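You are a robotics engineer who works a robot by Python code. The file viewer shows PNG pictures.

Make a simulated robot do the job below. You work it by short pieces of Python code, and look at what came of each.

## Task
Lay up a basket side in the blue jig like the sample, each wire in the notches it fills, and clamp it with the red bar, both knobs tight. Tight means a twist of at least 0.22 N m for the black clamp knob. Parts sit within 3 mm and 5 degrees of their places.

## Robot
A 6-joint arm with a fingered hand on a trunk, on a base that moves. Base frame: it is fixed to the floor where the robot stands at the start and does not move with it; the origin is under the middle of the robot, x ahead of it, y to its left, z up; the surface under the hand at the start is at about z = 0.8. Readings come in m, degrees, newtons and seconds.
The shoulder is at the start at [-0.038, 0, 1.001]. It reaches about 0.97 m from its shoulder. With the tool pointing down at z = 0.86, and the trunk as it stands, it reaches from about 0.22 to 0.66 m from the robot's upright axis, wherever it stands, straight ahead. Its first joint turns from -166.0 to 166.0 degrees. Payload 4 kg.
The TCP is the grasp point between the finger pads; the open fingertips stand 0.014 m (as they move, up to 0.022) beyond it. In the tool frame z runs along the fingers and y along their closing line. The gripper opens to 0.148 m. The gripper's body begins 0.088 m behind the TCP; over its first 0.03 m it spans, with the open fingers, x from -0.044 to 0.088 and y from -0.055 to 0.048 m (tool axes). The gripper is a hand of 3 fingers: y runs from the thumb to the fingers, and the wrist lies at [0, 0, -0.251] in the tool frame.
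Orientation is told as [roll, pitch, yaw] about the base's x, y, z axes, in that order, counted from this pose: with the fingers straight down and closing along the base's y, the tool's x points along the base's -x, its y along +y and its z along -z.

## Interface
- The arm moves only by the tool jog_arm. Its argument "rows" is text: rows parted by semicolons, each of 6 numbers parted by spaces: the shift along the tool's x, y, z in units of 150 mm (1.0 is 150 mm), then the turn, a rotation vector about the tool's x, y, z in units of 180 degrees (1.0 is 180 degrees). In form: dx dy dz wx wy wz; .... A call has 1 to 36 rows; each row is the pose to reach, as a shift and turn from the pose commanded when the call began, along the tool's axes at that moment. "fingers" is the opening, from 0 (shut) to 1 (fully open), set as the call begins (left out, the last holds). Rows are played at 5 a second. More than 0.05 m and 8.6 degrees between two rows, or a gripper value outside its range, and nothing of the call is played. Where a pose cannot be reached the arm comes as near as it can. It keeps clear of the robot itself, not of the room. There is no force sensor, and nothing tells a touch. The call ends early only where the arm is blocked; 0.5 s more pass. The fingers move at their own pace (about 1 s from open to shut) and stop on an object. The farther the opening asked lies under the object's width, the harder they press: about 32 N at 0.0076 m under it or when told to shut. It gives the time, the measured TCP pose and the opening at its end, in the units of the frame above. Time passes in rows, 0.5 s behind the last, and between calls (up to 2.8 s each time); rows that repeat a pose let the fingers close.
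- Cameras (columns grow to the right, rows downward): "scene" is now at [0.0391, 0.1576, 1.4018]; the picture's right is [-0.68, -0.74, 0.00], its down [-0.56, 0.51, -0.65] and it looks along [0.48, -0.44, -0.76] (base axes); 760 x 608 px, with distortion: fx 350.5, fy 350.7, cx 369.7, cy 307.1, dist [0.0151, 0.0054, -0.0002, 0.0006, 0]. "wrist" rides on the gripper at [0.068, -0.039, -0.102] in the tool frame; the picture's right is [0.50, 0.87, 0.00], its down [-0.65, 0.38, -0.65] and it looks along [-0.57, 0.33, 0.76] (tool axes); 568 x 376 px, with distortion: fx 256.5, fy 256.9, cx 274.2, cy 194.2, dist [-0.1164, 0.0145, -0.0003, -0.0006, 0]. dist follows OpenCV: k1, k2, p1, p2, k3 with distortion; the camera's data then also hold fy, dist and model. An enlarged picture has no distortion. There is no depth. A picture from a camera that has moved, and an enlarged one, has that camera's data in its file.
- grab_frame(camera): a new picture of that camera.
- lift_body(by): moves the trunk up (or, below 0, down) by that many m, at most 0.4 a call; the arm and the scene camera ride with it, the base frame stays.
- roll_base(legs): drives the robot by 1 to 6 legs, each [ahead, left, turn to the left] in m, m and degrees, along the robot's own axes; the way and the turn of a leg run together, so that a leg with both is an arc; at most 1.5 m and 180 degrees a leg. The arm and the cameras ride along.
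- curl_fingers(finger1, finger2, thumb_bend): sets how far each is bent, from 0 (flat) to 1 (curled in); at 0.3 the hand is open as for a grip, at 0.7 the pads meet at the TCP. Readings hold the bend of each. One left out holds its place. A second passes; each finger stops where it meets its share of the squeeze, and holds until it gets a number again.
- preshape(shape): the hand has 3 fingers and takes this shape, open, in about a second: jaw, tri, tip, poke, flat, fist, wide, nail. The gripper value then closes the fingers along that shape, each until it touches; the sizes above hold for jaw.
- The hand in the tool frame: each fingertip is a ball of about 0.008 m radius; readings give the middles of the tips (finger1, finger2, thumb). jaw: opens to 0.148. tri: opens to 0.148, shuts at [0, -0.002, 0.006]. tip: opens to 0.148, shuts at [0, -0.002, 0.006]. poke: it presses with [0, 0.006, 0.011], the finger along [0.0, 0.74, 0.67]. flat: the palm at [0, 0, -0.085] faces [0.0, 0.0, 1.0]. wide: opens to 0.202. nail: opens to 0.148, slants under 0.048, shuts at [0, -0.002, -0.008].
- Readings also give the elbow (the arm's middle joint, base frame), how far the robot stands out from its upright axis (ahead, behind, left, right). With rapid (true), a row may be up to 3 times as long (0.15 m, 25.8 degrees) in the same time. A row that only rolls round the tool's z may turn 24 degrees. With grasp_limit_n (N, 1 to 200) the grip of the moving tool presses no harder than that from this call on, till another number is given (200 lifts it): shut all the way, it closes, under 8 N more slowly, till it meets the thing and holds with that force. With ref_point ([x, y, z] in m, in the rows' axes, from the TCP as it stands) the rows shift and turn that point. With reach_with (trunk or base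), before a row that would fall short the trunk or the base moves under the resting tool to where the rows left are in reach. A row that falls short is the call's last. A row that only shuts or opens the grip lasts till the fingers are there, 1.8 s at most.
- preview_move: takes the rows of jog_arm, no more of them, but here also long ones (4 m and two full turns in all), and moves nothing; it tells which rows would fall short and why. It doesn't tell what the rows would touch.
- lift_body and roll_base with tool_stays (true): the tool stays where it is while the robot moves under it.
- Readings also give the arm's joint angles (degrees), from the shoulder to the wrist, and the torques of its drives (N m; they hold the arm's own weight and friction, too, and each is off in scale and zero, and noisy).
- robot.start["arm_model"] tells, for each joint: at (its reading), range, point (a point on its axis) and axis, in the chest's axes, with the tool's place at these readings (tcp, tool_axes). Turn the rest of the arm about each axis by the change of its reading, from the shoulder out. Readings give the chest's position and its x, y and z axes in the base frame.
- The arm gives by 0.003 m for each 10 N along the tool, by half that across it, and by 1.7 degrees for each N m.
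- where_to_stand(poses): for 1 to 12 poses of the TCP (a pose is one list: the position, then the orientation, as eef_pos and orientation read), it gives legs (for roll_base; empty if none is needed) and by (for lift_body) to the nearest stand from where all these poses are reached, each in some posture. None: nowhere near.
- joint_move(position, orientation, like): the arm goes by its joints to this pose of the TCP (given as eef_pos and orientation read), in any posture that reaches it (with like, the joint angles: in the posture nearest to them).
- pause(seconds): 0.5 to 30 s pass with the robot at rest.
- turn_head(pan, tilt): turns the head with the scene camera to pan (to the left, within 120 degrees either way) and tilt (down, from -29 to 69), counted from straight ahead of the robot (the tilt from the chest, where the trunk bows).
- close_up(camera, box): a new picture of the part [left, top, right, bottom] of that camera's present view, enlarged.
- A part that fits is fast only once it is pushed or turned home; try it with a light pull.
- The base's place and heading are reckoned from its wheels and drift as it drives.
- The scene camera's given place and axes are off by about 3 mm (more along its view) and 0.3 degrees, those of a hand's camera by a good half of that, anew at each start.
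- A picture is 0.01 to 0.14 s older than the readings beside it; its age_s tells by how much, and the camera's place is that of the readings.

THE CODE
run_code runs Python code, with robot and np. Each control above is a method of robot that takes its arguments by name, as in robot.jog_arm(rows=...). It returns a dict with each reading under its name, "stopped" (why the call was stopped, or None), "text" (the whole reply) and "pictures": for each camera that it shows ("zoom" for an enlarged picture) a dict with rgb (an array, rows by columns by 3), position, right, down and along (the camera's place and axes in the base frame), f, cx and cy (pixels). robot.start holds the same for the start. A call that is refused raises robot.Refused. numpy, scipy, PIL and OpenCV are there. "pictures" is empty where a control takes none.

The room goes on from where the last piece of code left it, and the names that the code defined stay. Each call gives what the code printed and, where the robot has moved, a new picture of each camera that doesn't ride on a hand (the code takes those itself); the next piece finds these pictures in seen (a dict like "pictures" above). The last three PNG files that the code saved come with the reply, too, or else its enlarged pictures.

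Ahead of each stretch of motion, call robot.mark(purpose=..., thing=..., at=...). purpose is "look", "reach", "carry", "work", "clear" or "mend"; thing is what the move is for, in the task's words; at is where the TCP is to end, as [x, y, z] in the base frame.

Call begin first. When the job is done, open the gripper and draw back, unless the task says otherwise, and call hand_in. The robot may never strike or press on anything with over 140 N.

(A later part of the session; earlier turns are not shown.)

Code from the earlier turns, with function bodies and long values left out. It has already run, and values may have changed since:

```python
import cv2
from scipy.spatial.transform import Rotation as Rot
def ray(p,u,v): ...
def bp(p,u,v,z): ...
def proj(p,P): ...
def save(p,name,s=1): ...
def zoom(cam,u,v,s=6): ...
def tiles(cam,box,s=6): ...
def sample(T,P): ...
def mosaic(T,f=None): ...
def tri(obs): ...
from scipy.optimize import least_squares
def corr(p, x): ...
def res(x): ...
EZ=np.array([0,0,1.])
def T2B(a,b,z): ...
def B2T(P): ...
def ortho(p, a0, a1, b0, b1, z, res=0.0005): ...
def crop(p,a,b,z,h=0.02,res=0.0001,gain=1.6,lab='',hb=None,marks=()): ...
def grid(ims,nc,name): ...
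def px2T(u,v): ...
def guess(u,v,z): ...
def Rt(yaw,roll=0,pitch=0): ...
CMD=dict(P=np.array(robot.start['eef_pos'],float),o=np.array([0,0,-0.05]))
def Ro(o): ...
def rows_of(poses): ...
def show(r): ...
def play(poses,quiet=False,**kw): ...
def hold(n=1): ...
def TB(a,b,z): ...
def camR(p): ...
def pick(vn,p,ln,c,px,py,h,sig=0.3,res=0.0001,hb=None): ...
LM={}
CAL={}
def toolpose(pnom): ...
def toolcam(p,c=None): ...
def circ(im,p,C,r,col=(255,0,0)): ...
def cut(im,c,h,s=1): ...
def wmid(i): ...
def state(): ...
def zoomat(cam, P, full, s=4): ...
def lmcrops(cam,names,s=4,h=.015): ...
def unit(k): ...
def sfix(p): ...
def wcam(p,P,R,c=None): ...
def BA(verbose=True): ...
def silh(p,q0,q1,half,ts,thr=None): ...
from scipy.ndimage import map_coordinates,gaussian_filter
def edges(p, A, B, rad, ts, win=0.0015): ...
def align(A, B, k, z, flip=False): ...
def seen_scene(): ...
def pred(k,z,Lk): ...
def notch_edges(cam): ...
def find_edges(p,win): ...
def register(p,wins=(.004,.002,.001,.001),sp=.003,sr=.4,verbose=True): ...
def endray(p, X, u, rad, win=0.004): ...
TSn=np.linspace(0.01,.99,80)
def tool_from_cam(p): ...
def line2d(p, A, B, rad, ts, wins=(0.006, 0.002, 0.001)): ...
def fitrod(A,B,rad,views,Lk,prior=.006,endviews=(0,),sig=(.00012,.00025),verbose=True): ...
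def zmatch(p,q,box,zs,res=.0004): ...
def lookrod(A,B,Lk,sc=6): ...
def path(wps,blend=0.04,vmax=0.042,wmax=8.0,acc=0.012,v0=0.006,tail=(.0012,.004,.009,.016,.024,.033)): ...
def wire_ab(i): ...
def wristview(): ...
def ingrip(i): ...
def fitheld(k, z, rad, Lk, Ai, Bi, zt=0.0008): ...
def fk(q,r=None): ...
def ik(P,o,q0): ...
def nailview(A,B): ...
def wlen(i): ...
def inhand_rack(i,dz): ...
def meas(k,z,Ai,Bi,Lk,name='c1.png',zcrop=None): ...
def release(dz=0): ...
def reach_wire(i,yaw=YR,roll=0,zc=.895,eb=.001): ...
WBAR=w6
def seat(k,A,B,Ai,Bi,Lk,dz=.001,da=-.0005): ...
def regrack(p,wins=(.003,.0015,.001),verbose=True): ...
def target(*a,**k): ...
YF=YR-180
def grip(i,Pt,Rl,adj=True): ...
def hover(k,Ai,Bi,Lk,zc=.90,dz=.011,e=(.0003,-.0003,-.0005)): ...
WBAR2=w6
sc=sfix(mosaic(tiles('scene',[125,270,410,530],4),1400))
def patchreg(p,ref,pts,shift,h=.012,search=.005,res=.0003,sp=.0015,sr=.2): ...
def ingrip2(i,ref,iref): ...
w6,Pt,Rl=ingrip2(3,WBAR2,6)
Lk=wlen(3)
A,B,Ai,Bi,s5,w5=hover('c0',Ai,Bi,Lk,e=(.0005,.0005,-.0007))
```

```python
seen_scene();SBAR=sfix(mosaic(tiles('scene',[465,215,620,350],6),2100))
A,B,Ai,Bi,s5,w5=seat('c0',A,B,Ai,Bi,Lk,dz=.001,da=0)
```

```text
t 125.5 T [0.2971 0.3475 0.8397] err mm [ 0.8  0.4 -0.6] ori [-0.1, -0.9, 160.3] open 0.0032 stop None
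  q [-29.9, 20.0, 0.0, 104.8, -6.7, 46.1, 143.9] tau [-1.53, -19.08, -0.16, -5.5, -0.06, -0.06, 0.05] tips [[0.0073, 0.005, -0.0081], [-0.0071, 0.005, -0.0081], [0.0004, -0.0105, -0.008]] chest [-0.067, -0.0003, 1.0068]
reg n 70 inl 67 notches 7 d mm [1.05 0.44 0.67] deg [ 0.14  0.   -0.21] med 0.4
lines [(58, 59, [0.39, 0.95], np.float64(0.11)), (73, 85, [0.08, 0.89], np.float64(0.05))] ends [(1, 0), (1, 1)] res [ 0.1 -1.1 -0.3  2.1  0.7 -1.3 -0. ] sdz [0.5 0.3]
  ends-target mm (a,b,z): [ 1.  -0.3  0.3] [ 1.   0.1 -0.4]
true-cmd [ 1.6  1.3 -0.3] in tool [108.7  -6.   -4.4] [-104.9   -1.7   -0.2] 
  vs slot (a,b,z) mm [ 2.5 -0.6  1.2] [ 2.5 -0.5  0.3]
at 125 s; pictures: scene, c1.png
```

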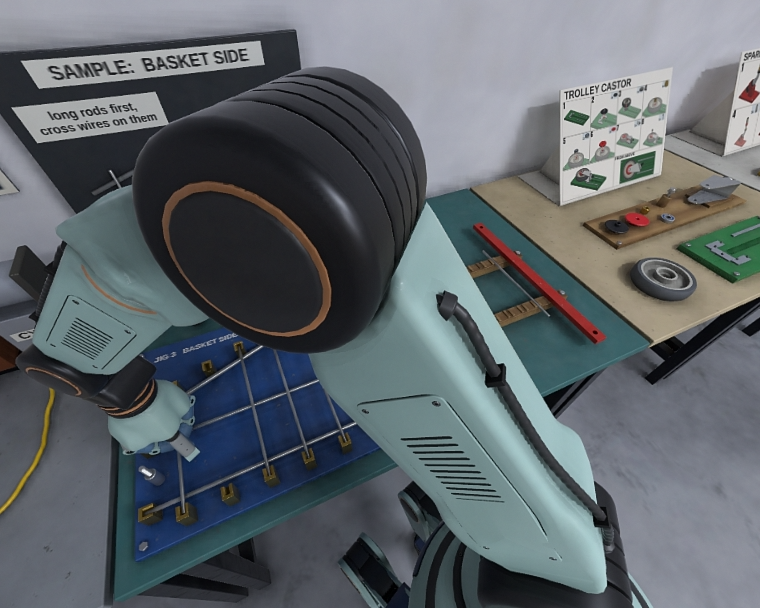

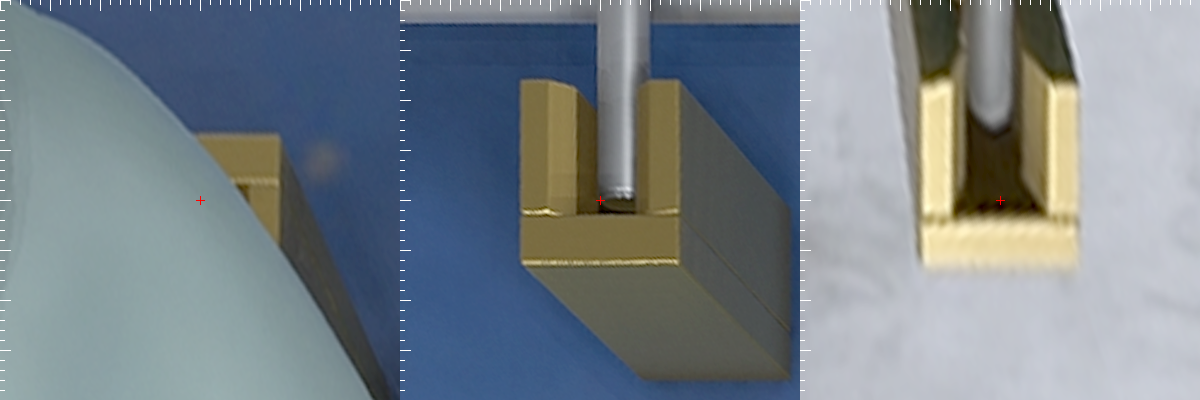

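```python
release()
ims=[]
for p,aa in((SBAR,.575),(CAL['s0'],.575),(WBAR,.575),(CAL['w0'],.44),(SBAR,.195),(SBAR,.44)):
    ims.append(crop(p,aa,-.428,.834,h=.025,gain=1.3,lab=str(aa)))
grid(ims,3,'c1.png')
```

```text
t 126.5 T [0.2971 0.3475 0.8398] err mm [ 0.8  0.4 -0.5] ori [-0.2, -0.9, 160.3] open 0.0259 stop None
  q [-29.9, 19.9, 0.0, 104.8, -6.7, 46.0, 143.8] tau [-1.3, -18.44, -0.23, -5.51, 0.0, 0.02, 0.0] tips [[0.018, 0.0097, -0.0077], [-0.017, 0.0102, -0.0076], [0.0006, -0.0215, -0.0082]] chest [-0.067, -0.0003, 1.0068]
at 127 s; pictures: scene, c1.png
```

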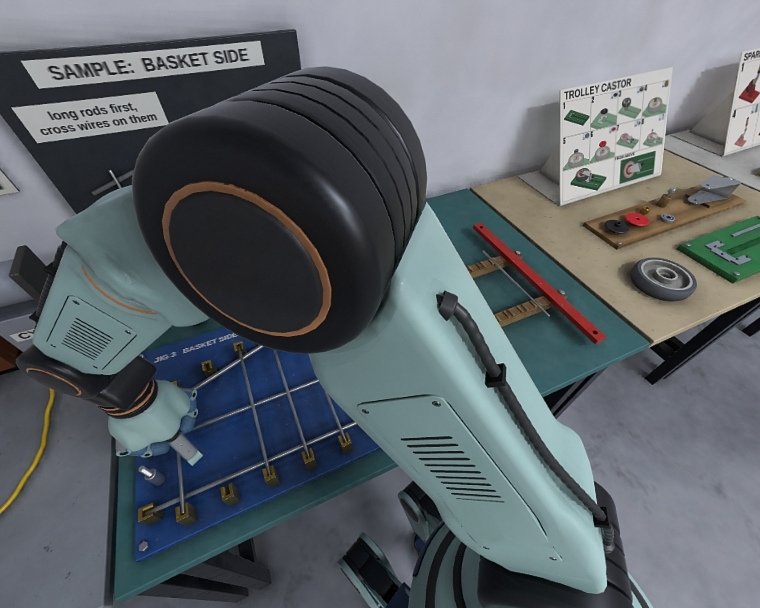

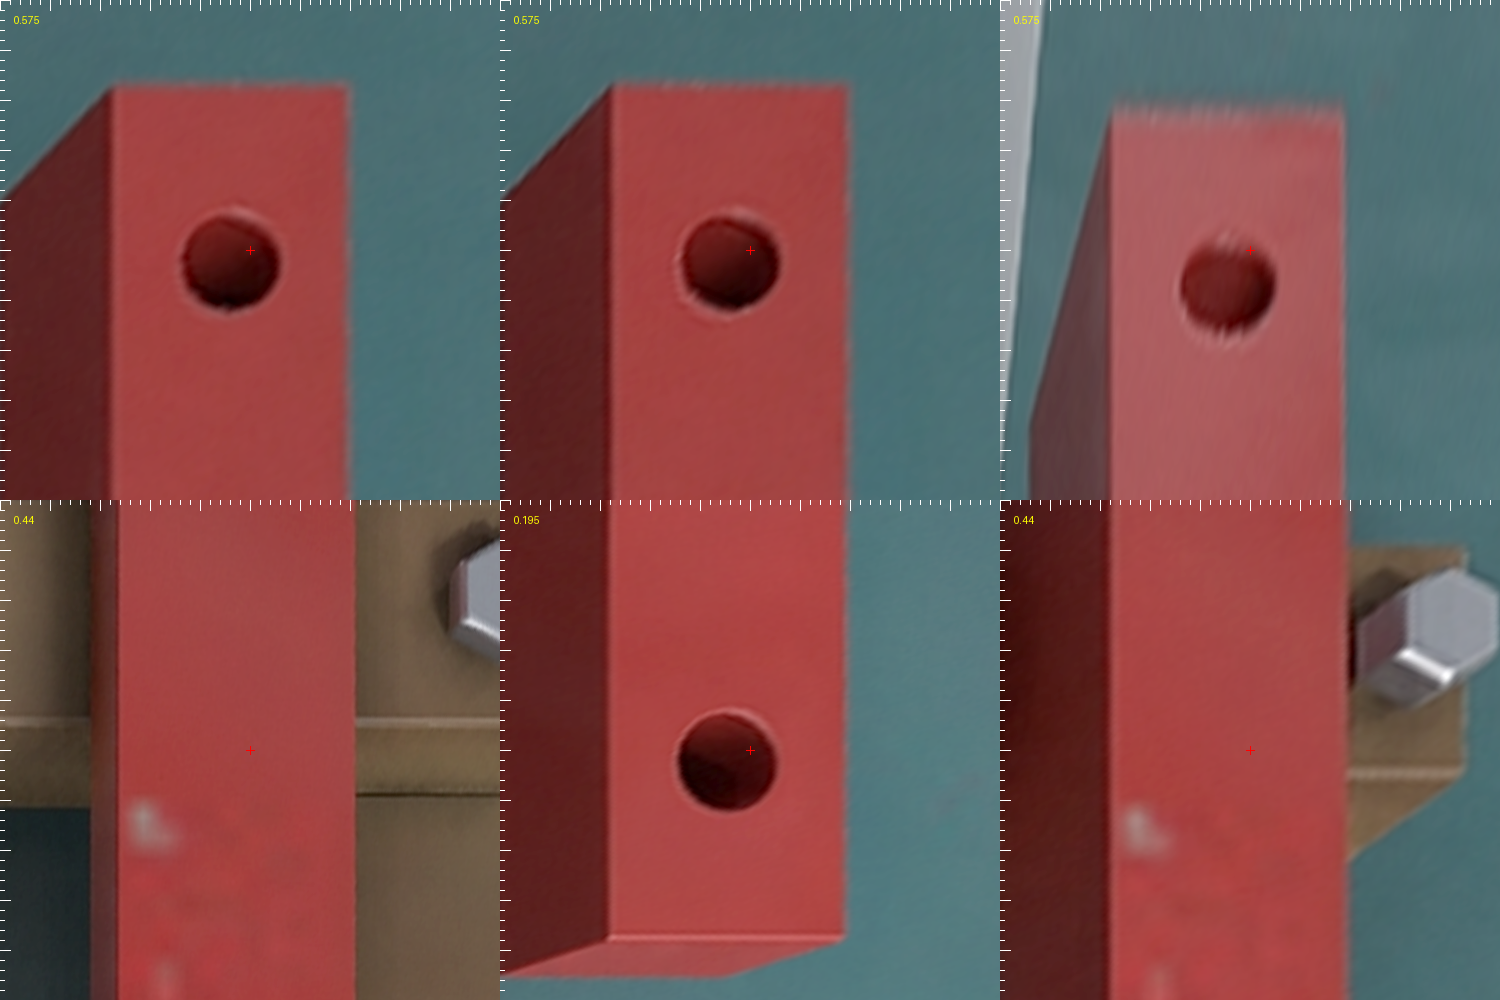

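```python
BAR=dict(f=np.array([.5748,-.4269,.833]),n=np.array([.1943,-.4267,.833]))
tc=toolcam(WBAR2)
def onplane(u,v,x=.0095):
    o,d=ray(tc,u,v);return o+d*(x-o[0])/d[0]
J2=onplane(339/.6,255/.6);J1=onplane(222/.6,283/.6);print(J2,J1)
prof=np.array([[.0215,-.008],[-J2[1],J2[2]],[-J1[1],J1[2]]])
def fingerpts():
    out=[]
    for ang in(30,150,270):
        e=np.array([np.cos(np.radians(ang)),np.sin(np.radians(ang)),0])
        for a_,b_ in((prof[0],prof[1]),(prof[1],prof[2])):
            for t in np.linspace(0,1,12): q=a_+(b_-a_)*t;out.append(e*q[0]+EZ*q[1])
    return np.array(out)
def boxdist(X,lo,hi): return np.linalg.norm(np.maximum(np.maximum(lo-X,X-hi),0),axis=1)
for roll in(-20,-15,-10,0,10,15,20):
    R=Ro([roll,0,YF]);G=TB(*wmid(9))-R@np.array([0,-.0052,-.0035]);X=B2T(G+fingerpts()@R.T)
    print(roll,'bar',np.round((boxdist(X,np.array([.17,-.439,.821]),np.array([.6,-.4149,.833])).min()-.0105)*1e3,1),'table',np.round((X[:,2].min()-.0105-.803)*1e3,1),'rails',np.round((min(boxdist(X,np.array([a_-.011,-.47,.8]),np.array([a_+.011,-.07,.825])).min() for a_ in(.31,.46))-.0105)*1e3,1))
```

```text
[ 0.0095 -0.0427 -0.0153] [ 0.0095 -0.0601 -0.0431]
-20 bar -10.5 table 8.9 rails 12.2
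-15 bar -9.1 table 10.3 rails 13.9
-10 bar -7.3 table 11.7 rails 15.3
0 bar -3.7 table 14.6 rails 17.9
10 bar 0.6 table 11.7 rails 20.0
15 bar 3.1 table 10.2 rails 21.0
20 bar 5.5 table 8.3 rails 22.1
at 127 s; pictures: none, as the robot has not moved
```

```python
m=wmid(9);o=np.array([17,0,YF]);G=TB(*m)-Ro(o)@np.array([0,-.0052,-.0036])-TB(0,-.0005,-.0008)
robot.mark(purpose='reach',thing='cross wire',at=list(G))
P=CMD['P'].copy()
pp=path([(np.r_[P[:2],.90],CMD['o']),(np.r_[G[:2],.90],o),(G,o)],blend=.045);print(len(pp),robot.preview_move(rows=rows_of(pp))['text'])
r=play(pp)
w6=wristview();save(w6,'w.png',.8)
b0=m[1];pts=[(a_,b0+k*.018,.8235) for a_ in(.310,.460) for k in range(-1,9) if k!=0]
p=patchreg(w6,WBAR2,pts,np.array([0,wmid(6)[1]-b0-.036,0]));Pt,Rl=tool_from_cam(p);A,B=wire_ab(9);l=line2d(p,A,B,.0025,TSn)
print('true-cmd mm',np.round(B2T(Pt-CMD['P'])*1e3,1),'wire mid in tool mm',np.round(Rl.T@((A+B)/2-Pt)*1e3,1),'wire line off',np.round(B2T(l['A']-A)*1e3,1),np.round(B2T(l['B']-B)*1e3,1))
l=line2d(w6,A,B,.0025,TSn);print('unregistered',np.round(B2T(l['A']-A)*1e3,1),np.round(B2T(l['B']-B)*1e3,1))
save(zoom('scene',510,285),'zs.png',1.2)
```

```text
26 every row is in reach
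fingertips at the last pose, as now bent (base frame): [[0.257, -0.502, 0.832], [0.223, -0.49, 0.832], [0.249, -0.468, 0.823]]
t 132.0 T [ 0.3831 -0.3888  0.8221] err mm [-1.6 -1.4 -0.4] ori [17.1, 0.1, 161.6] open 0.0259 stop None
  q [56.0, 29.2, 0.0, 100.2, -7.6, 34.3, 59.8] tau [2.16, -20.49, -0.29, -5.52, -0.2, -0.23, 0.07] tips [[0.018, 0.0097, -0.0077], [-0.017, 0.0102, -0.0076], [0.0006, -0.0215, -0.0082]] chest [-0.067, -0.0003, 1.0068]
patches 1 res [0.1]
true-cmd mm [-0.3 -1.3  1.3] wire mid in tool mm [ 0.3 -6.5 -1.8] wire line off [-0.  -0.3  0.2] [ 0.  -0.3  0.2]
unregistered [-0.   2.3 -1.6] [ 0.   1.7 -1.3]
at 132 s; pictures: scene, w.png, zs.png
```

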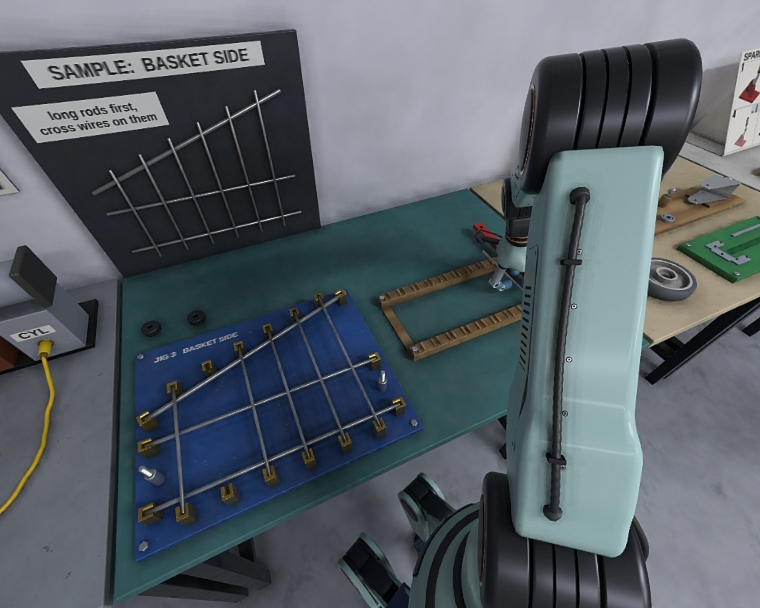

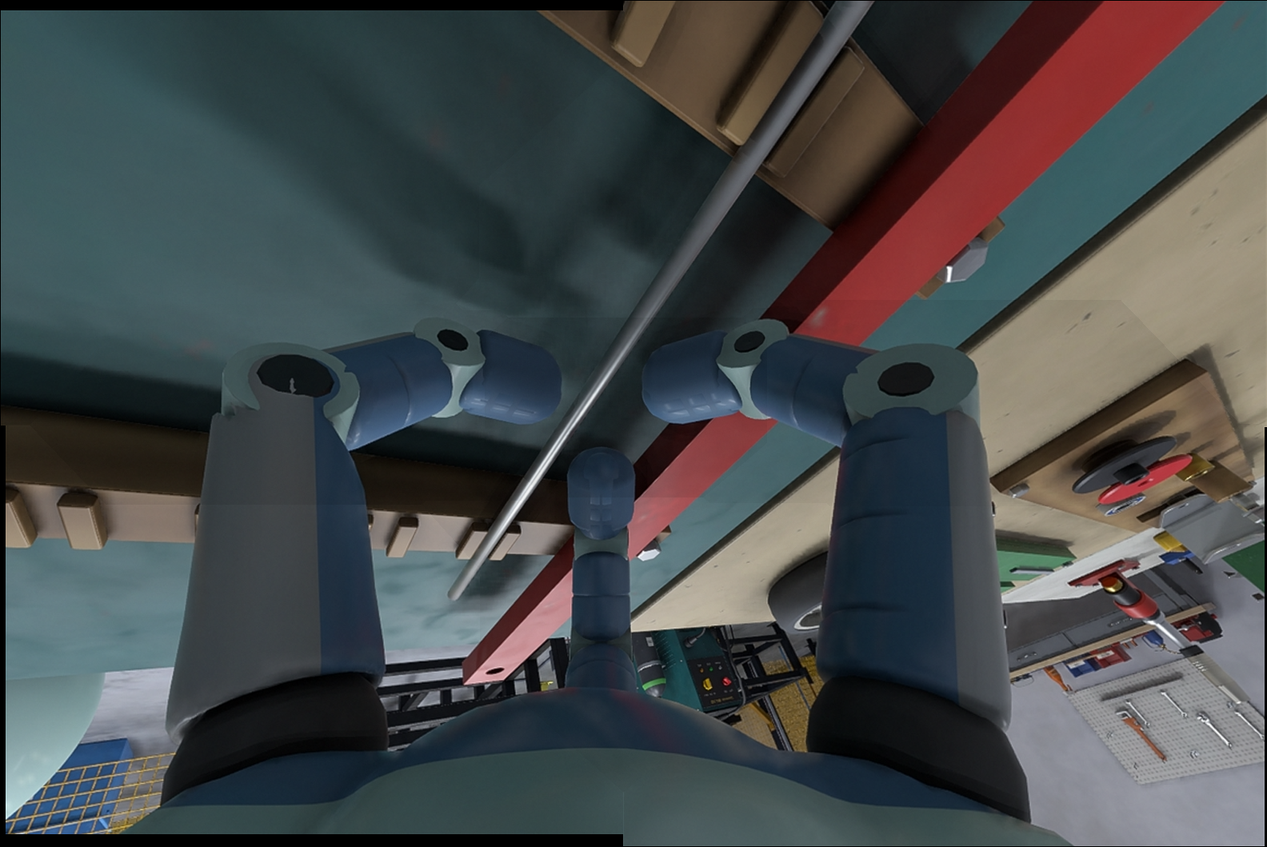

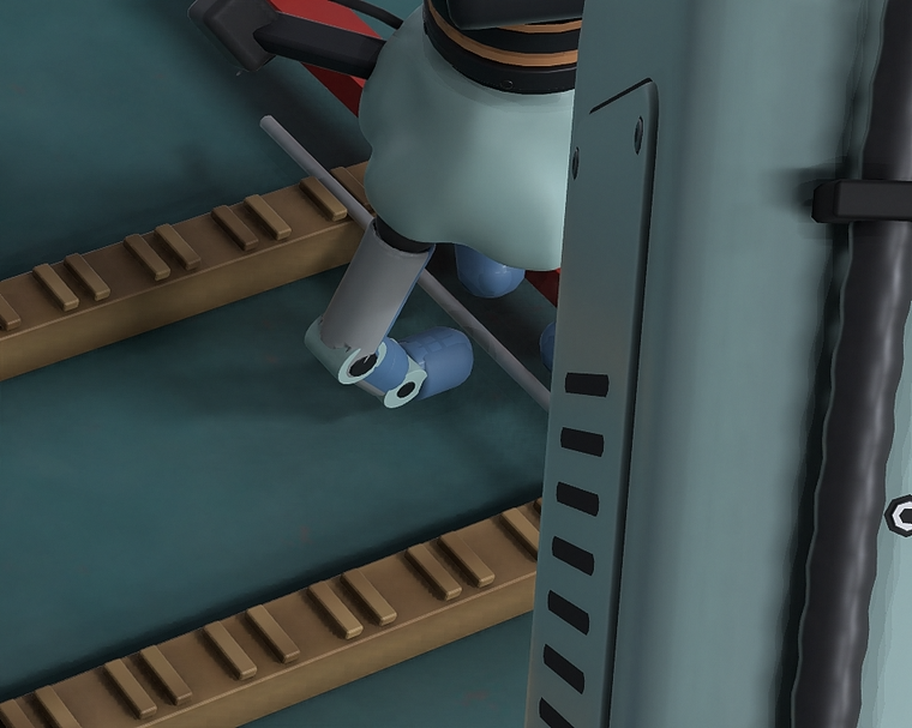

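```python
rb4=LM['rb3']+(LM['rb2']-LM['rb1'])
feats=[('rb3',LM['rb3']),('rb4',rb4),('hole',BAR['n']),('w9n',LM['w9n']),('cleatF',np.array([.459,-.375,.8238])),('cleatN',np.array([.309,-.31,.8238]))]
grid([crop(w6,*X,h=.015,lab=n,gain=1.5) for n,X in feats]+[crop(p_,*X,h=.015,lab=n,gain=1.5) for (n,X),p_ in zip(feats,[CAL['w0'],SBAR,SBAR,SBAR,CAL['w0'],CAL['s0']])],6,'c1.png')
```

```text
at 132 s; pictures: c1.png
```

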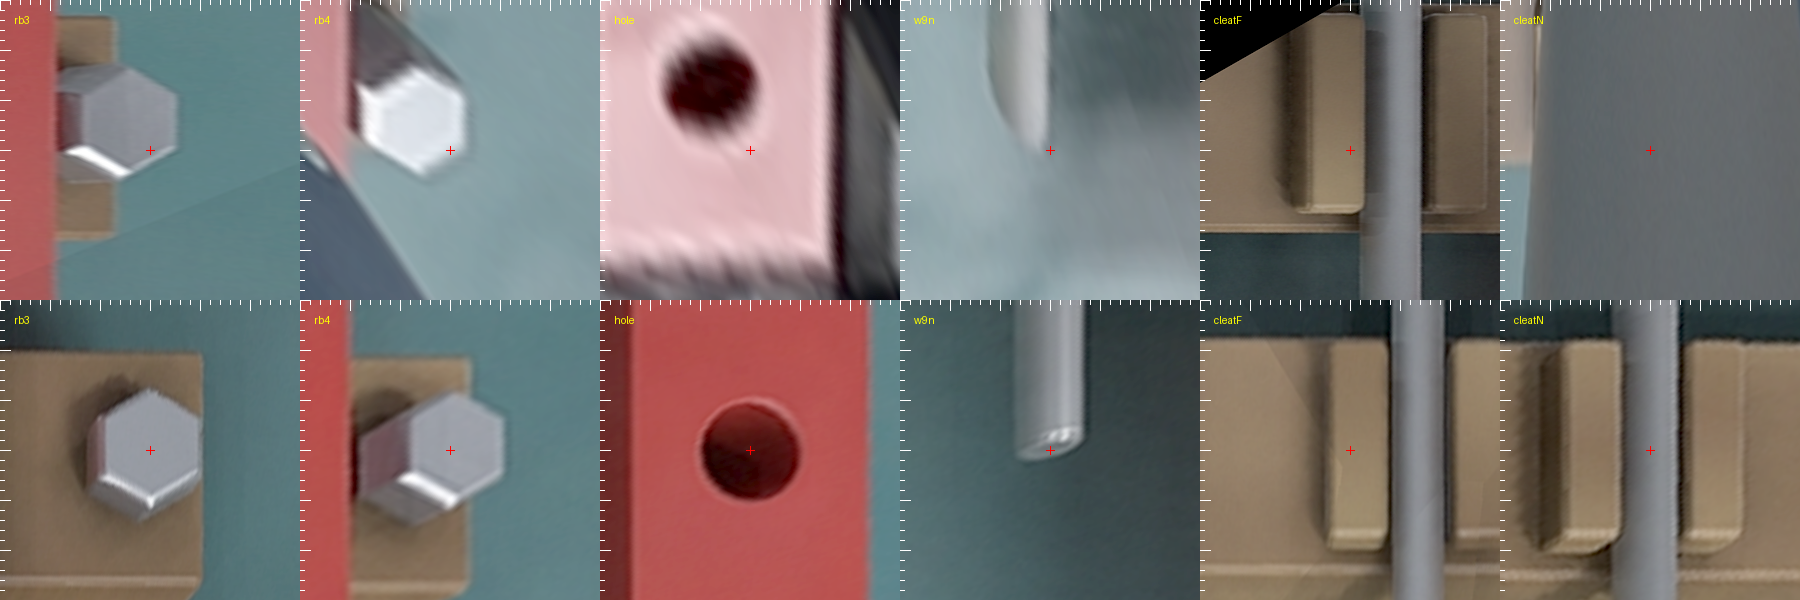

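```python
def pnp(p,obs,sp=.003,sr=.3):
    X=np.array([TB(c[0]-(r_[1]-150)*1e-4,c[1]-(r_[0]-150)*1e-4,c[2]) for c,q,r_ in obs]);U=np.array([proj(p,TB(c[0]-(q[1]-150)*1e-4,c[1]-(q[0]-150)*1e-4,c[2]))[0] for c,q,r_ in obs])
    s=least_squares(lambda x:np.r_[(proj(corr(p,x),X)-U).ravel()/1.,x[:3]/sp,x[3:]/np.radians(sr)],np.zeros(6),x_scale=.001);print(np.round(s.fun,1));return corr(p,s.x)
F=dict(feats)
p=pnp(w6,[(F['rb3'],(127,121),(150,149)),(F['rb4'],(115,120),(155,148)),(F['hole'],(110,85),(150,150)),(F['w9n'],(118,100),(150,142)),(F['cleatF'],(137,207),(160,233))])
Pt,Rl=tool_from_cam(p);l=line2d(p,A,B,.0025,TSn)
print('true-cmd mm',np.round(B2T(Pt-CMD['P'])*1e3,1),'wire mid in tool mm',np.round(Rl.T@((A+B)/2-Pt)*1e3,1),'wire line off',np.round(B2T(l['A']-A)*1e3,1),np.round(B2T(l['B']-B)*1e3,1))
```

```text
[-0.4  1.   2.  -0.9 -0.7  0.2 -0.1  0.4 -0.3 -0.5  0.3  0.5  1.  -1.1  0.1 -0.4]
true-cmd mm [-2.2 -2.  -0.9] wire mid in tool mm [ 2.2 -6.6 -4.1] wire line off [-0.   0.1 -0. ] [ 0.   0.4 -0.3]
at 132 s; pictures: none, as the robot has not moved
```

```python
WBAR3=p
grip(9,Pt,Rl,adj=.8);Lk=wlen(9)
Ai,Bi=np.array([Lk/2,-.005,-.0025]),np.array([-Lk/2,-.005,-.0025])
A,B,Ai,Bi,s5,w5=hover('c1',Ai,Bi,Lk,e=(.0007,.0008,-.0005));save(w5,'w.png',.6)
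```

```text
t 133.7 T [ 0.3864 -0.3842  0.8237] err mm [-0.1  2.1  1.1] ori [17.1, 0.1, 161.6] open 0.0037 stop None
  q [55.6, 29.2, 0.0, 99.9, -7.7, 34.6, 60.2] tau [2.44, -18.86, -0.35, -5.02, -0.13, -0.14, 0.06] tips [[0.0065, 0.0045, -0.0075], [-0.0066, 0.0053, -0.008], [-0.0002, -0.0112, -0.0091]] chest [-0.0671, -0.0002, 1.0068]
t 139.5 T [0.3058 0.2866 0.8556] err mm [-1.  -0.1 -0.1] ori [0.0, 0.0, 161.4] open 0.0032 stop None
  q [-24.3, 13.4, 0.0, 111.9, -6.7, 44.5, 137.2] tau [-0.95, -16.41, -0.14, -5.16, -0.05, -0.04, 0.08] tips [[0.0065, 0.0045, -0.0075], [-0.0066, 0.0053, -0.008], [-0.0001, -0.0112, -0.0086]] chest [-0.0669, -0.0003, 1.0068]
reg n 70 inl 66 notches 8 d mm [0.05 0.51 2.03] deg [0.04 0.   0.08] med 0.36
lines [(56, 56, [0.01, 0.97], np.float64(0.07)), (56, 65, [0.13, 0.8], np.float64(0.04))] ends [(1, 0)] res [ 0.  -0.1 -0.1  0.1 -0.   0. ] sdz [0.6 0.6]
  ends-target mm (a,b,z): [-0.1  1.4  0.9] [-0.1 -3.2 -1.9]
true-cmd [0.5 1.2 1.2] in tool [116.7  -6.4  -3.4] [-117.    -1.8   -0.6] 
  vs slot (a,b,z) mm [-0.3  1.7  2.7] [-0.3 -2.7 -0.4]
at 139 s; pictures: scene, zh.png, c1.png, w.png
```

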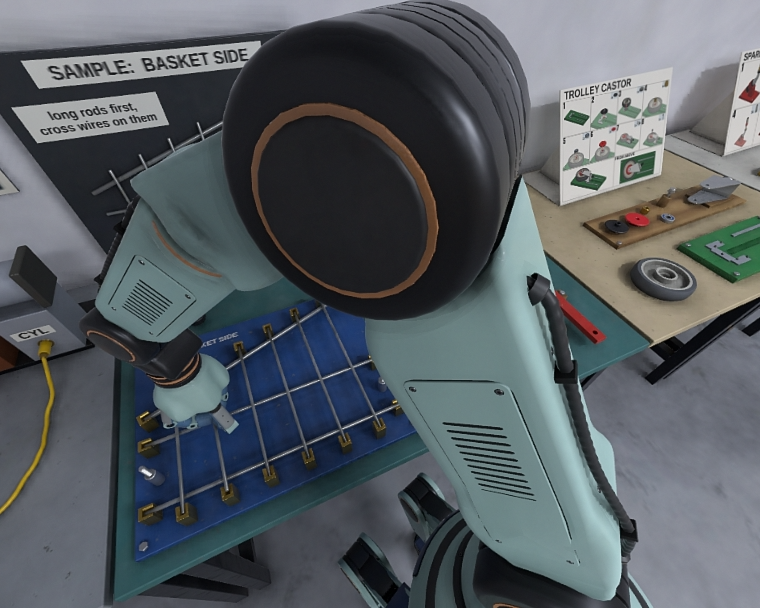

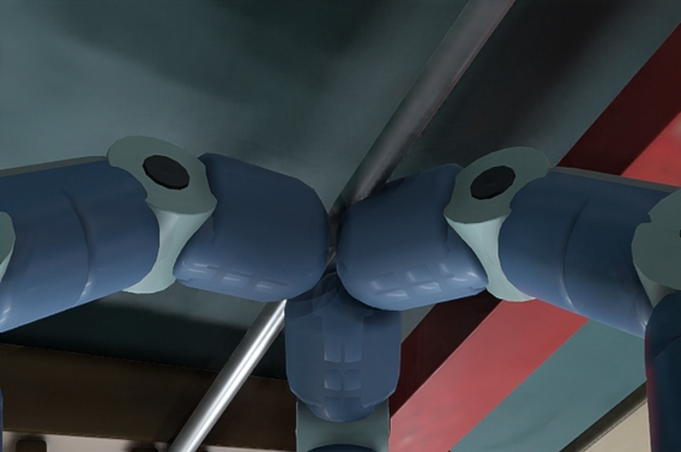

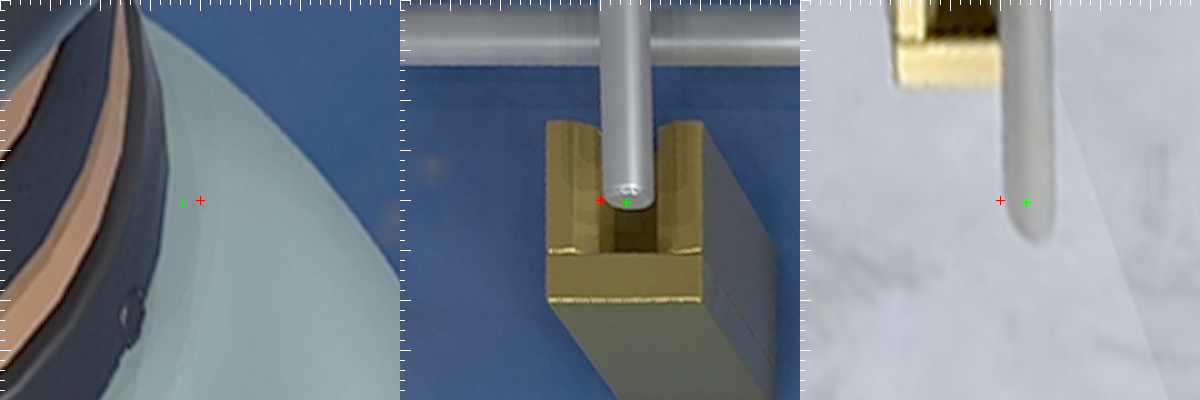

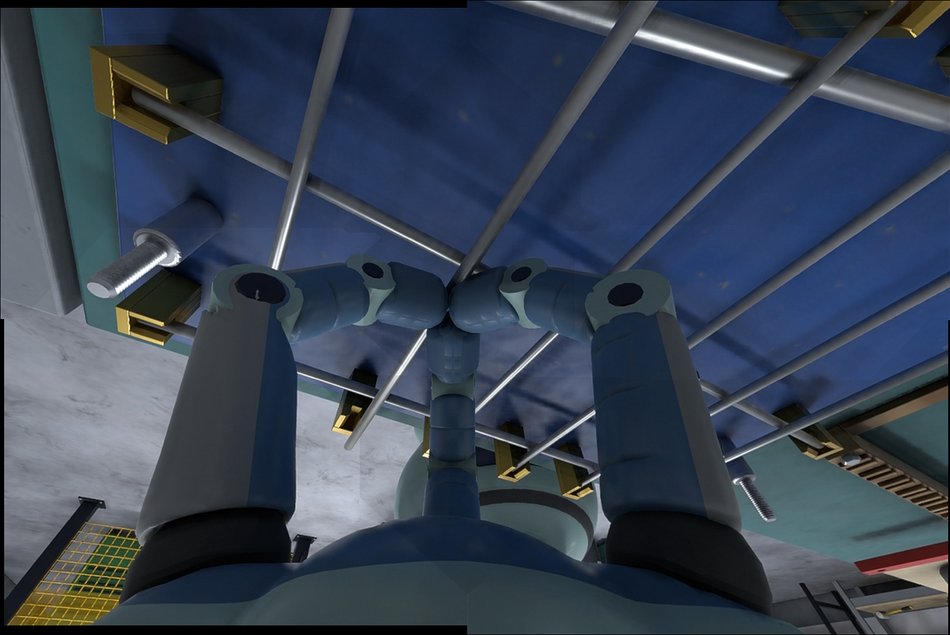

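```python
def samepose(z,ref): return {**z,**{k:ref[k] for k in('position','right','down','along')}}
full=samepose(robot.grab_frame(camera='wrist')['pictures']['wrist'],w5)
WSL=samepose(zoom('wrist',*proj(full,TB(.2655,.392,.852))[0],4),w5);WSR=samepose(zoom('wrist',*proj(full,TB(.2655,.012,.852))[0],6),w5)
grid([WSL['rgb'],WSR['rgb'][:WSL['rgb'].shape[0],:WSL['rgb'].shape[1]]],2,'st.png')
A,B,Ai,Bi,s5,w5=seat('c1',A,B,Ai,Bi,Lk,dz=.0016,da=-.0005)
```

```text
t 140.9 T [0.3051 0.2881 0.8399] err mm [-1.3  0.8 -0. ] ori [-0.2, -0.7, 160.5] open 0.0032 stop None
  q [-23.7, 15.1, 0.0, 112.4, -5.6, 42.5, 137.0] tau [-0.87, -17.38, -0.17, -5.52, -0.07, 0.04, 0.01] tips [[0.0065, 0.0045, -0.0075], [-0.0066, 0.0053, -0.008], [-0.0001, -0.0112, -0.0086]] chest [-0.067, -0.0003, 1.0068]
reg n 58 inl 54 notches 7 d mm [-0.32  0.07  1.08] deg [ 0.21 -0.15 -0.28] med 0.43
lines [(55, 55, [0.01, 0.94], np.float64(0.08)), (57, 74, [0.12, 0.97], np.float64(0.02))] ends [(1, 0), (1, 1)] res [ 0.1 -1.1 -0.1  2.1  0.7 -1.1 -0. ] sdz [0.6 0.3]
  ends-target mm (a,b,z): [ 1.3 -0.5 -0.4] [1.3 0.3 1.1]
true-cmd [ 0.2  1.3 -0. ] in tool [118.  -6.  -3.] [-115.7   -2.    -1.7] 
  vs slot (a,b,z) mm [ 0.4 -0.1 -0. ] [ 0.4 -0.   1.6]
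at 141 s; pictures: scene, st.png, c1.png
```

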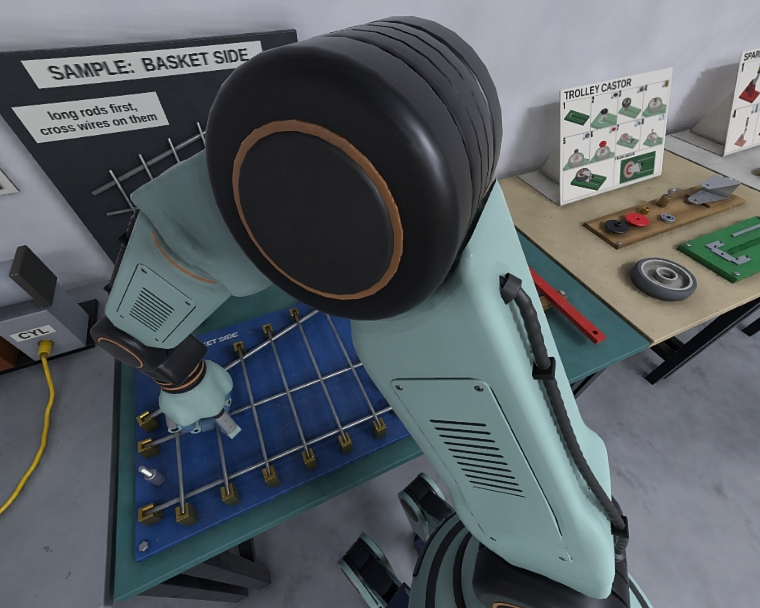

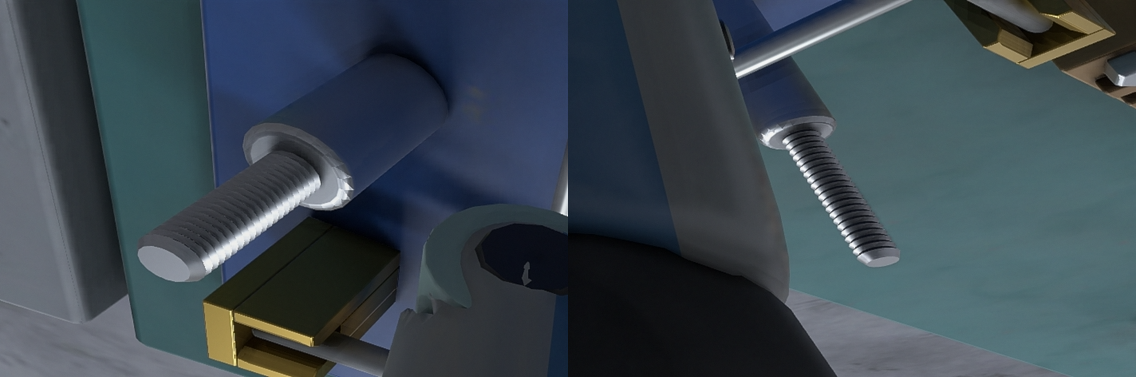

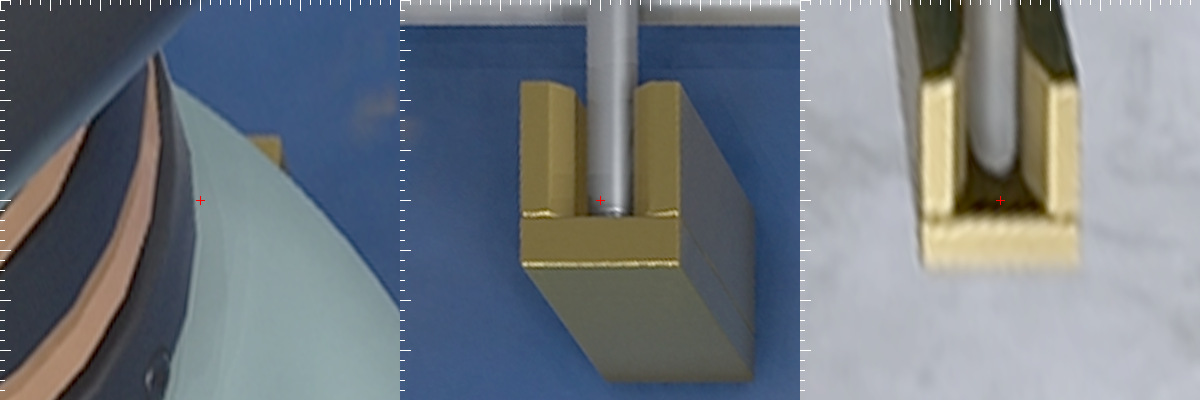

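```python
release()
print(LM['studR'])
ims=[]
for z in(.869,.842):
    for p,b_ in((CAL['s0'],.3925),(WSL,.3925),(CAL['s0'],.0125),(WSR,.0125),(CAL['w0'],.0125)):
        ims.append(crop(p,.2655,b_,z,h=.015,gain=1.2,lab=f'{b_} {z}'))
grid(ims,5,'c1.png')
```

```text
t 141.9 T [0.3052 0.2881 0.8401] err mm [-1.1  0.9  0.2] ori [-0.2, -0.7, 160.5] open 0.0249 stop None
  q [-23.7, 15.1, 0.0, 112.4, -5.6, 42.5, 136.9] tau [-1.01, -16.83, -0.36, -5.42, 0.02, 0.03, 0.02] tips [[0.0174, 0.0097, -0.0081], [-0.0182, 0.0102, -0.0077], [0.0001, -0.021, -0.0086]] chest [-0.067, -0.0003, 1.0068]
[0.2655 0.0119 0.869 ]
at 142 s; pictures: scene, c1.png
```

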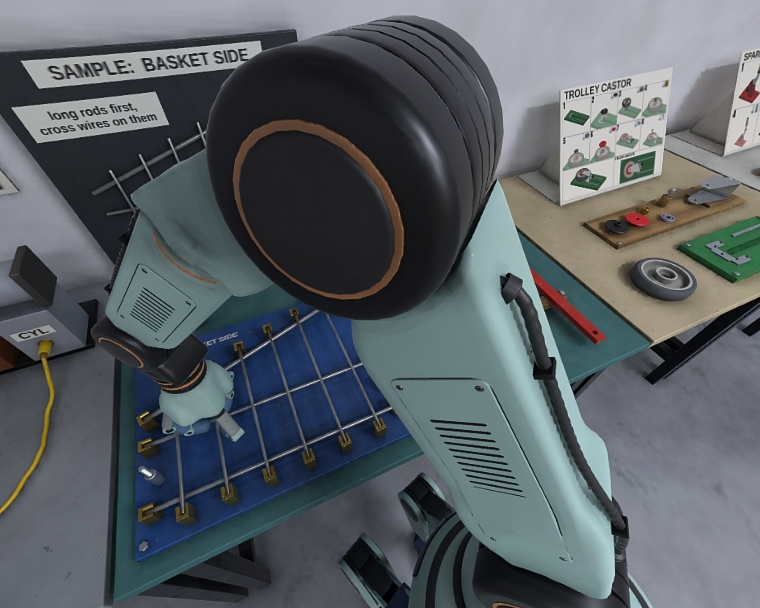

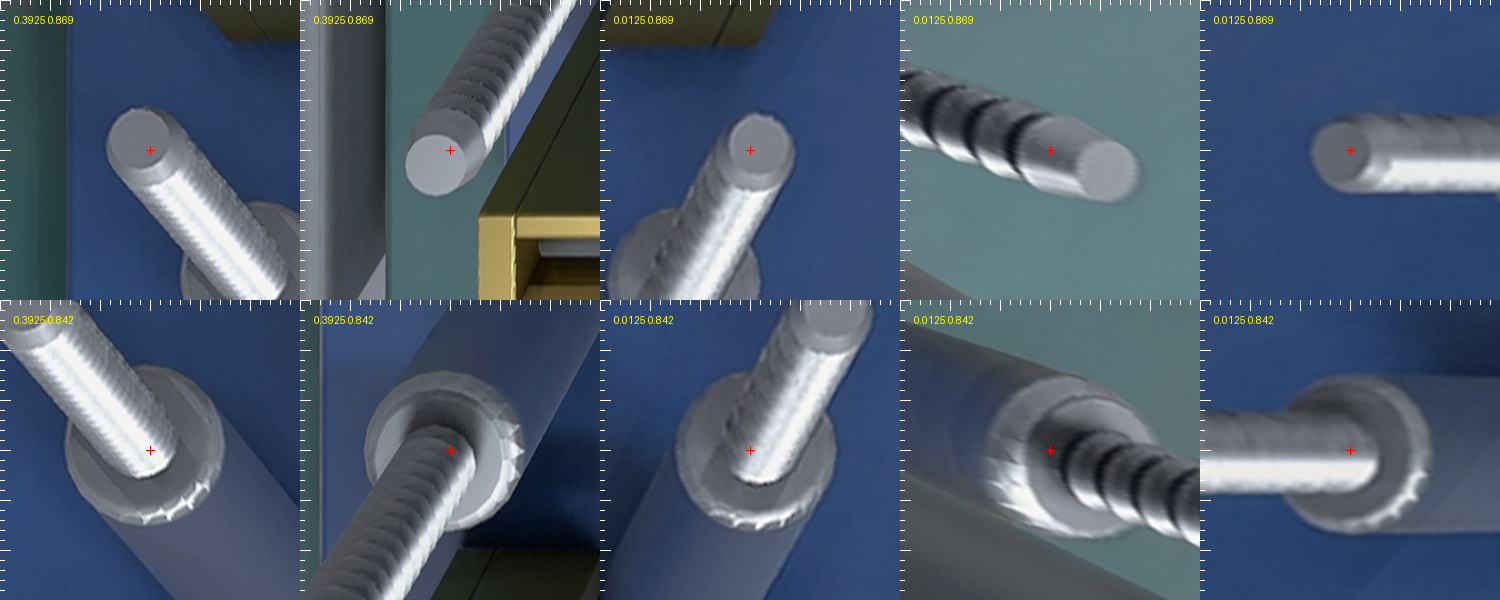

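```python
STL=np.array([.2658,.3928,.8705]);STR=np.array([.2654,.0120,.8705])
bc=(BAR['f']+BAR['n'])/2;o=np.array([0,0,YF])
G=TB(bc[0],bc[1]-.0073+.0008,.8203+.0008)
robot.mark(purpose='reach',thing='red bar',at=list(G))
P=CMD['P'].copy()
pp=path([(np.r_[P[:2],.90],CMD['o']),(np.r_[G[:2],.90],o),(G,o)],blend=.045);print(len(pp),robot.preview_move(rows=rows_of(pp))['text'])
r=play(pp,fingers=.047/.148,grasp_limit_n=200)
w6=wristview();save(w6,'w.png',.8)
feats=[('rb3',LM['rb3']),('rb4',rb4),('hole',BAR['n']),('cleatF',np.array([.459,-.375,.8238])),('barL',np.array([.44,-.4149,.833])),('barR',np.array([.44,-.4389,.833]))]
grid([crop(w6,*X,h=.015,lab=n,gain=1.5) for n,X in feats],6,'c1.png')
```

```text
26 every row is in reach
fingertips at the last pose, as now bent (base frame): [[0.242, -0.548, 0.828], [0.207, -0.536, 0.828], [0.234, -0.513, 0.828]]
t 147.3 T [ 0.3868 -0.4343  0.8201] err mm [ 2.2 -1.  -1. ] ori [-0.3, 0.2, 161.5] open 0.0473 stop None
  q [65.2, 40.2, 0.0, 79.9, 12.7, 55.8, 36.5] tau [3.63, -22.73, -0.14, -5.78, 0.04, -0.01, 0.08] tips [[0.0275, 0.0144, -0.0086], [-0.0265, 0.0158, -0.0076], [0.0006, -0.0317, -0.0082]] chest [-0.067, -0.0003, 1.0068]
at 147 s; pictures: scene, w.png, c1.png
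```

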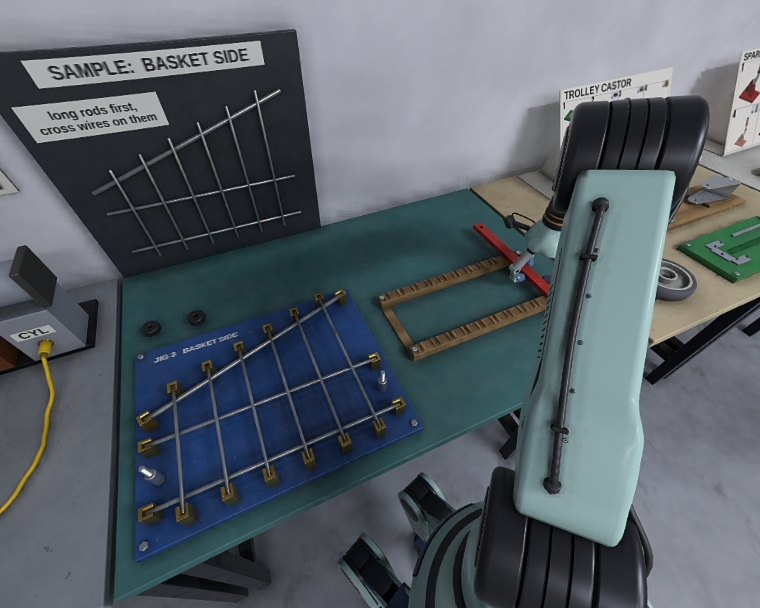

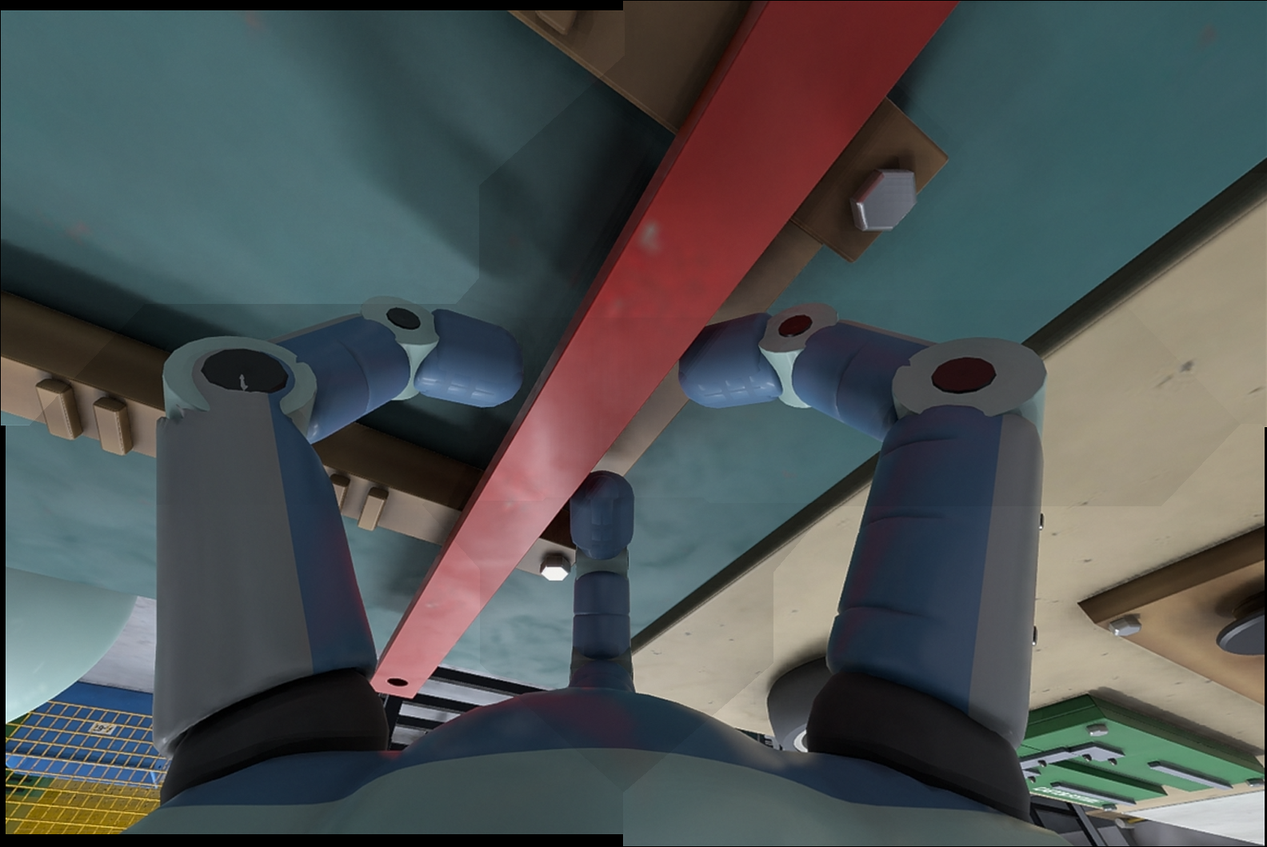

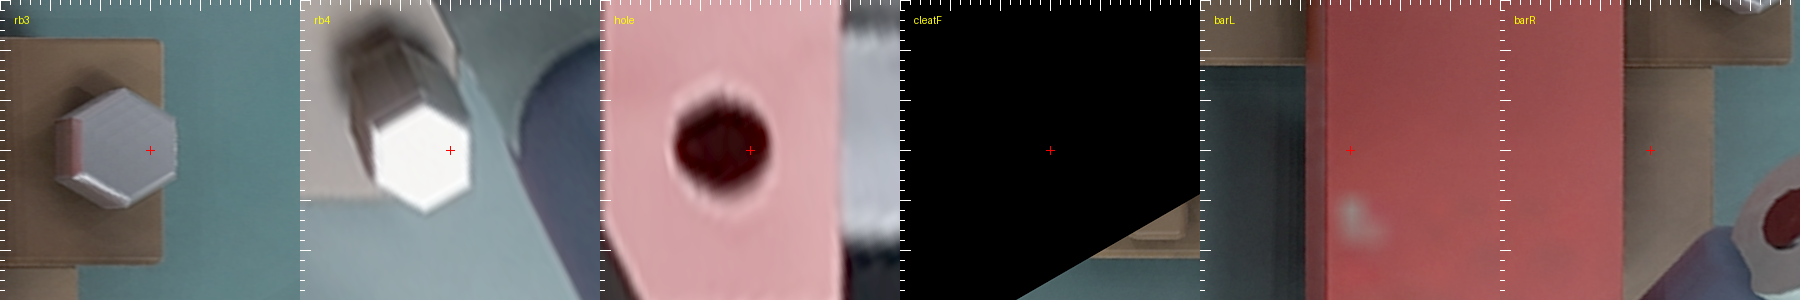

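```python
r=play([(CMD['P']+TB(0,.001,0),CMD['o'])]*4,fingers=0)
w7=wristview();save(w7,'w.png',.8)
Zs=zoom('scene',515,262);save(Zs,'zs.png',1.1)
```

```text
t 149.2 T [ 0.3852 -0.4316  0.8203] err mm [ 0.7  0.7 -0.8] ori [-0.3, 0.2, 161.5] open 0.0199 stop None
  q [65.2, 40.0, 0.0, 80.4, 12.8, 55.5, 36.4] tau [4.08, -23.57, -0.35, -6.57, -0.04, 0.14, 0.0] tips [[0.0079, 0.0124, -0.014], [-0.0059, 0.0101, -0.0107], [-0.0003, -0.0237, -0.0075]] chest [-0.067, -0.0003, 1.0068]
at 149 s; pictures: scene, w.png, zs.png
```

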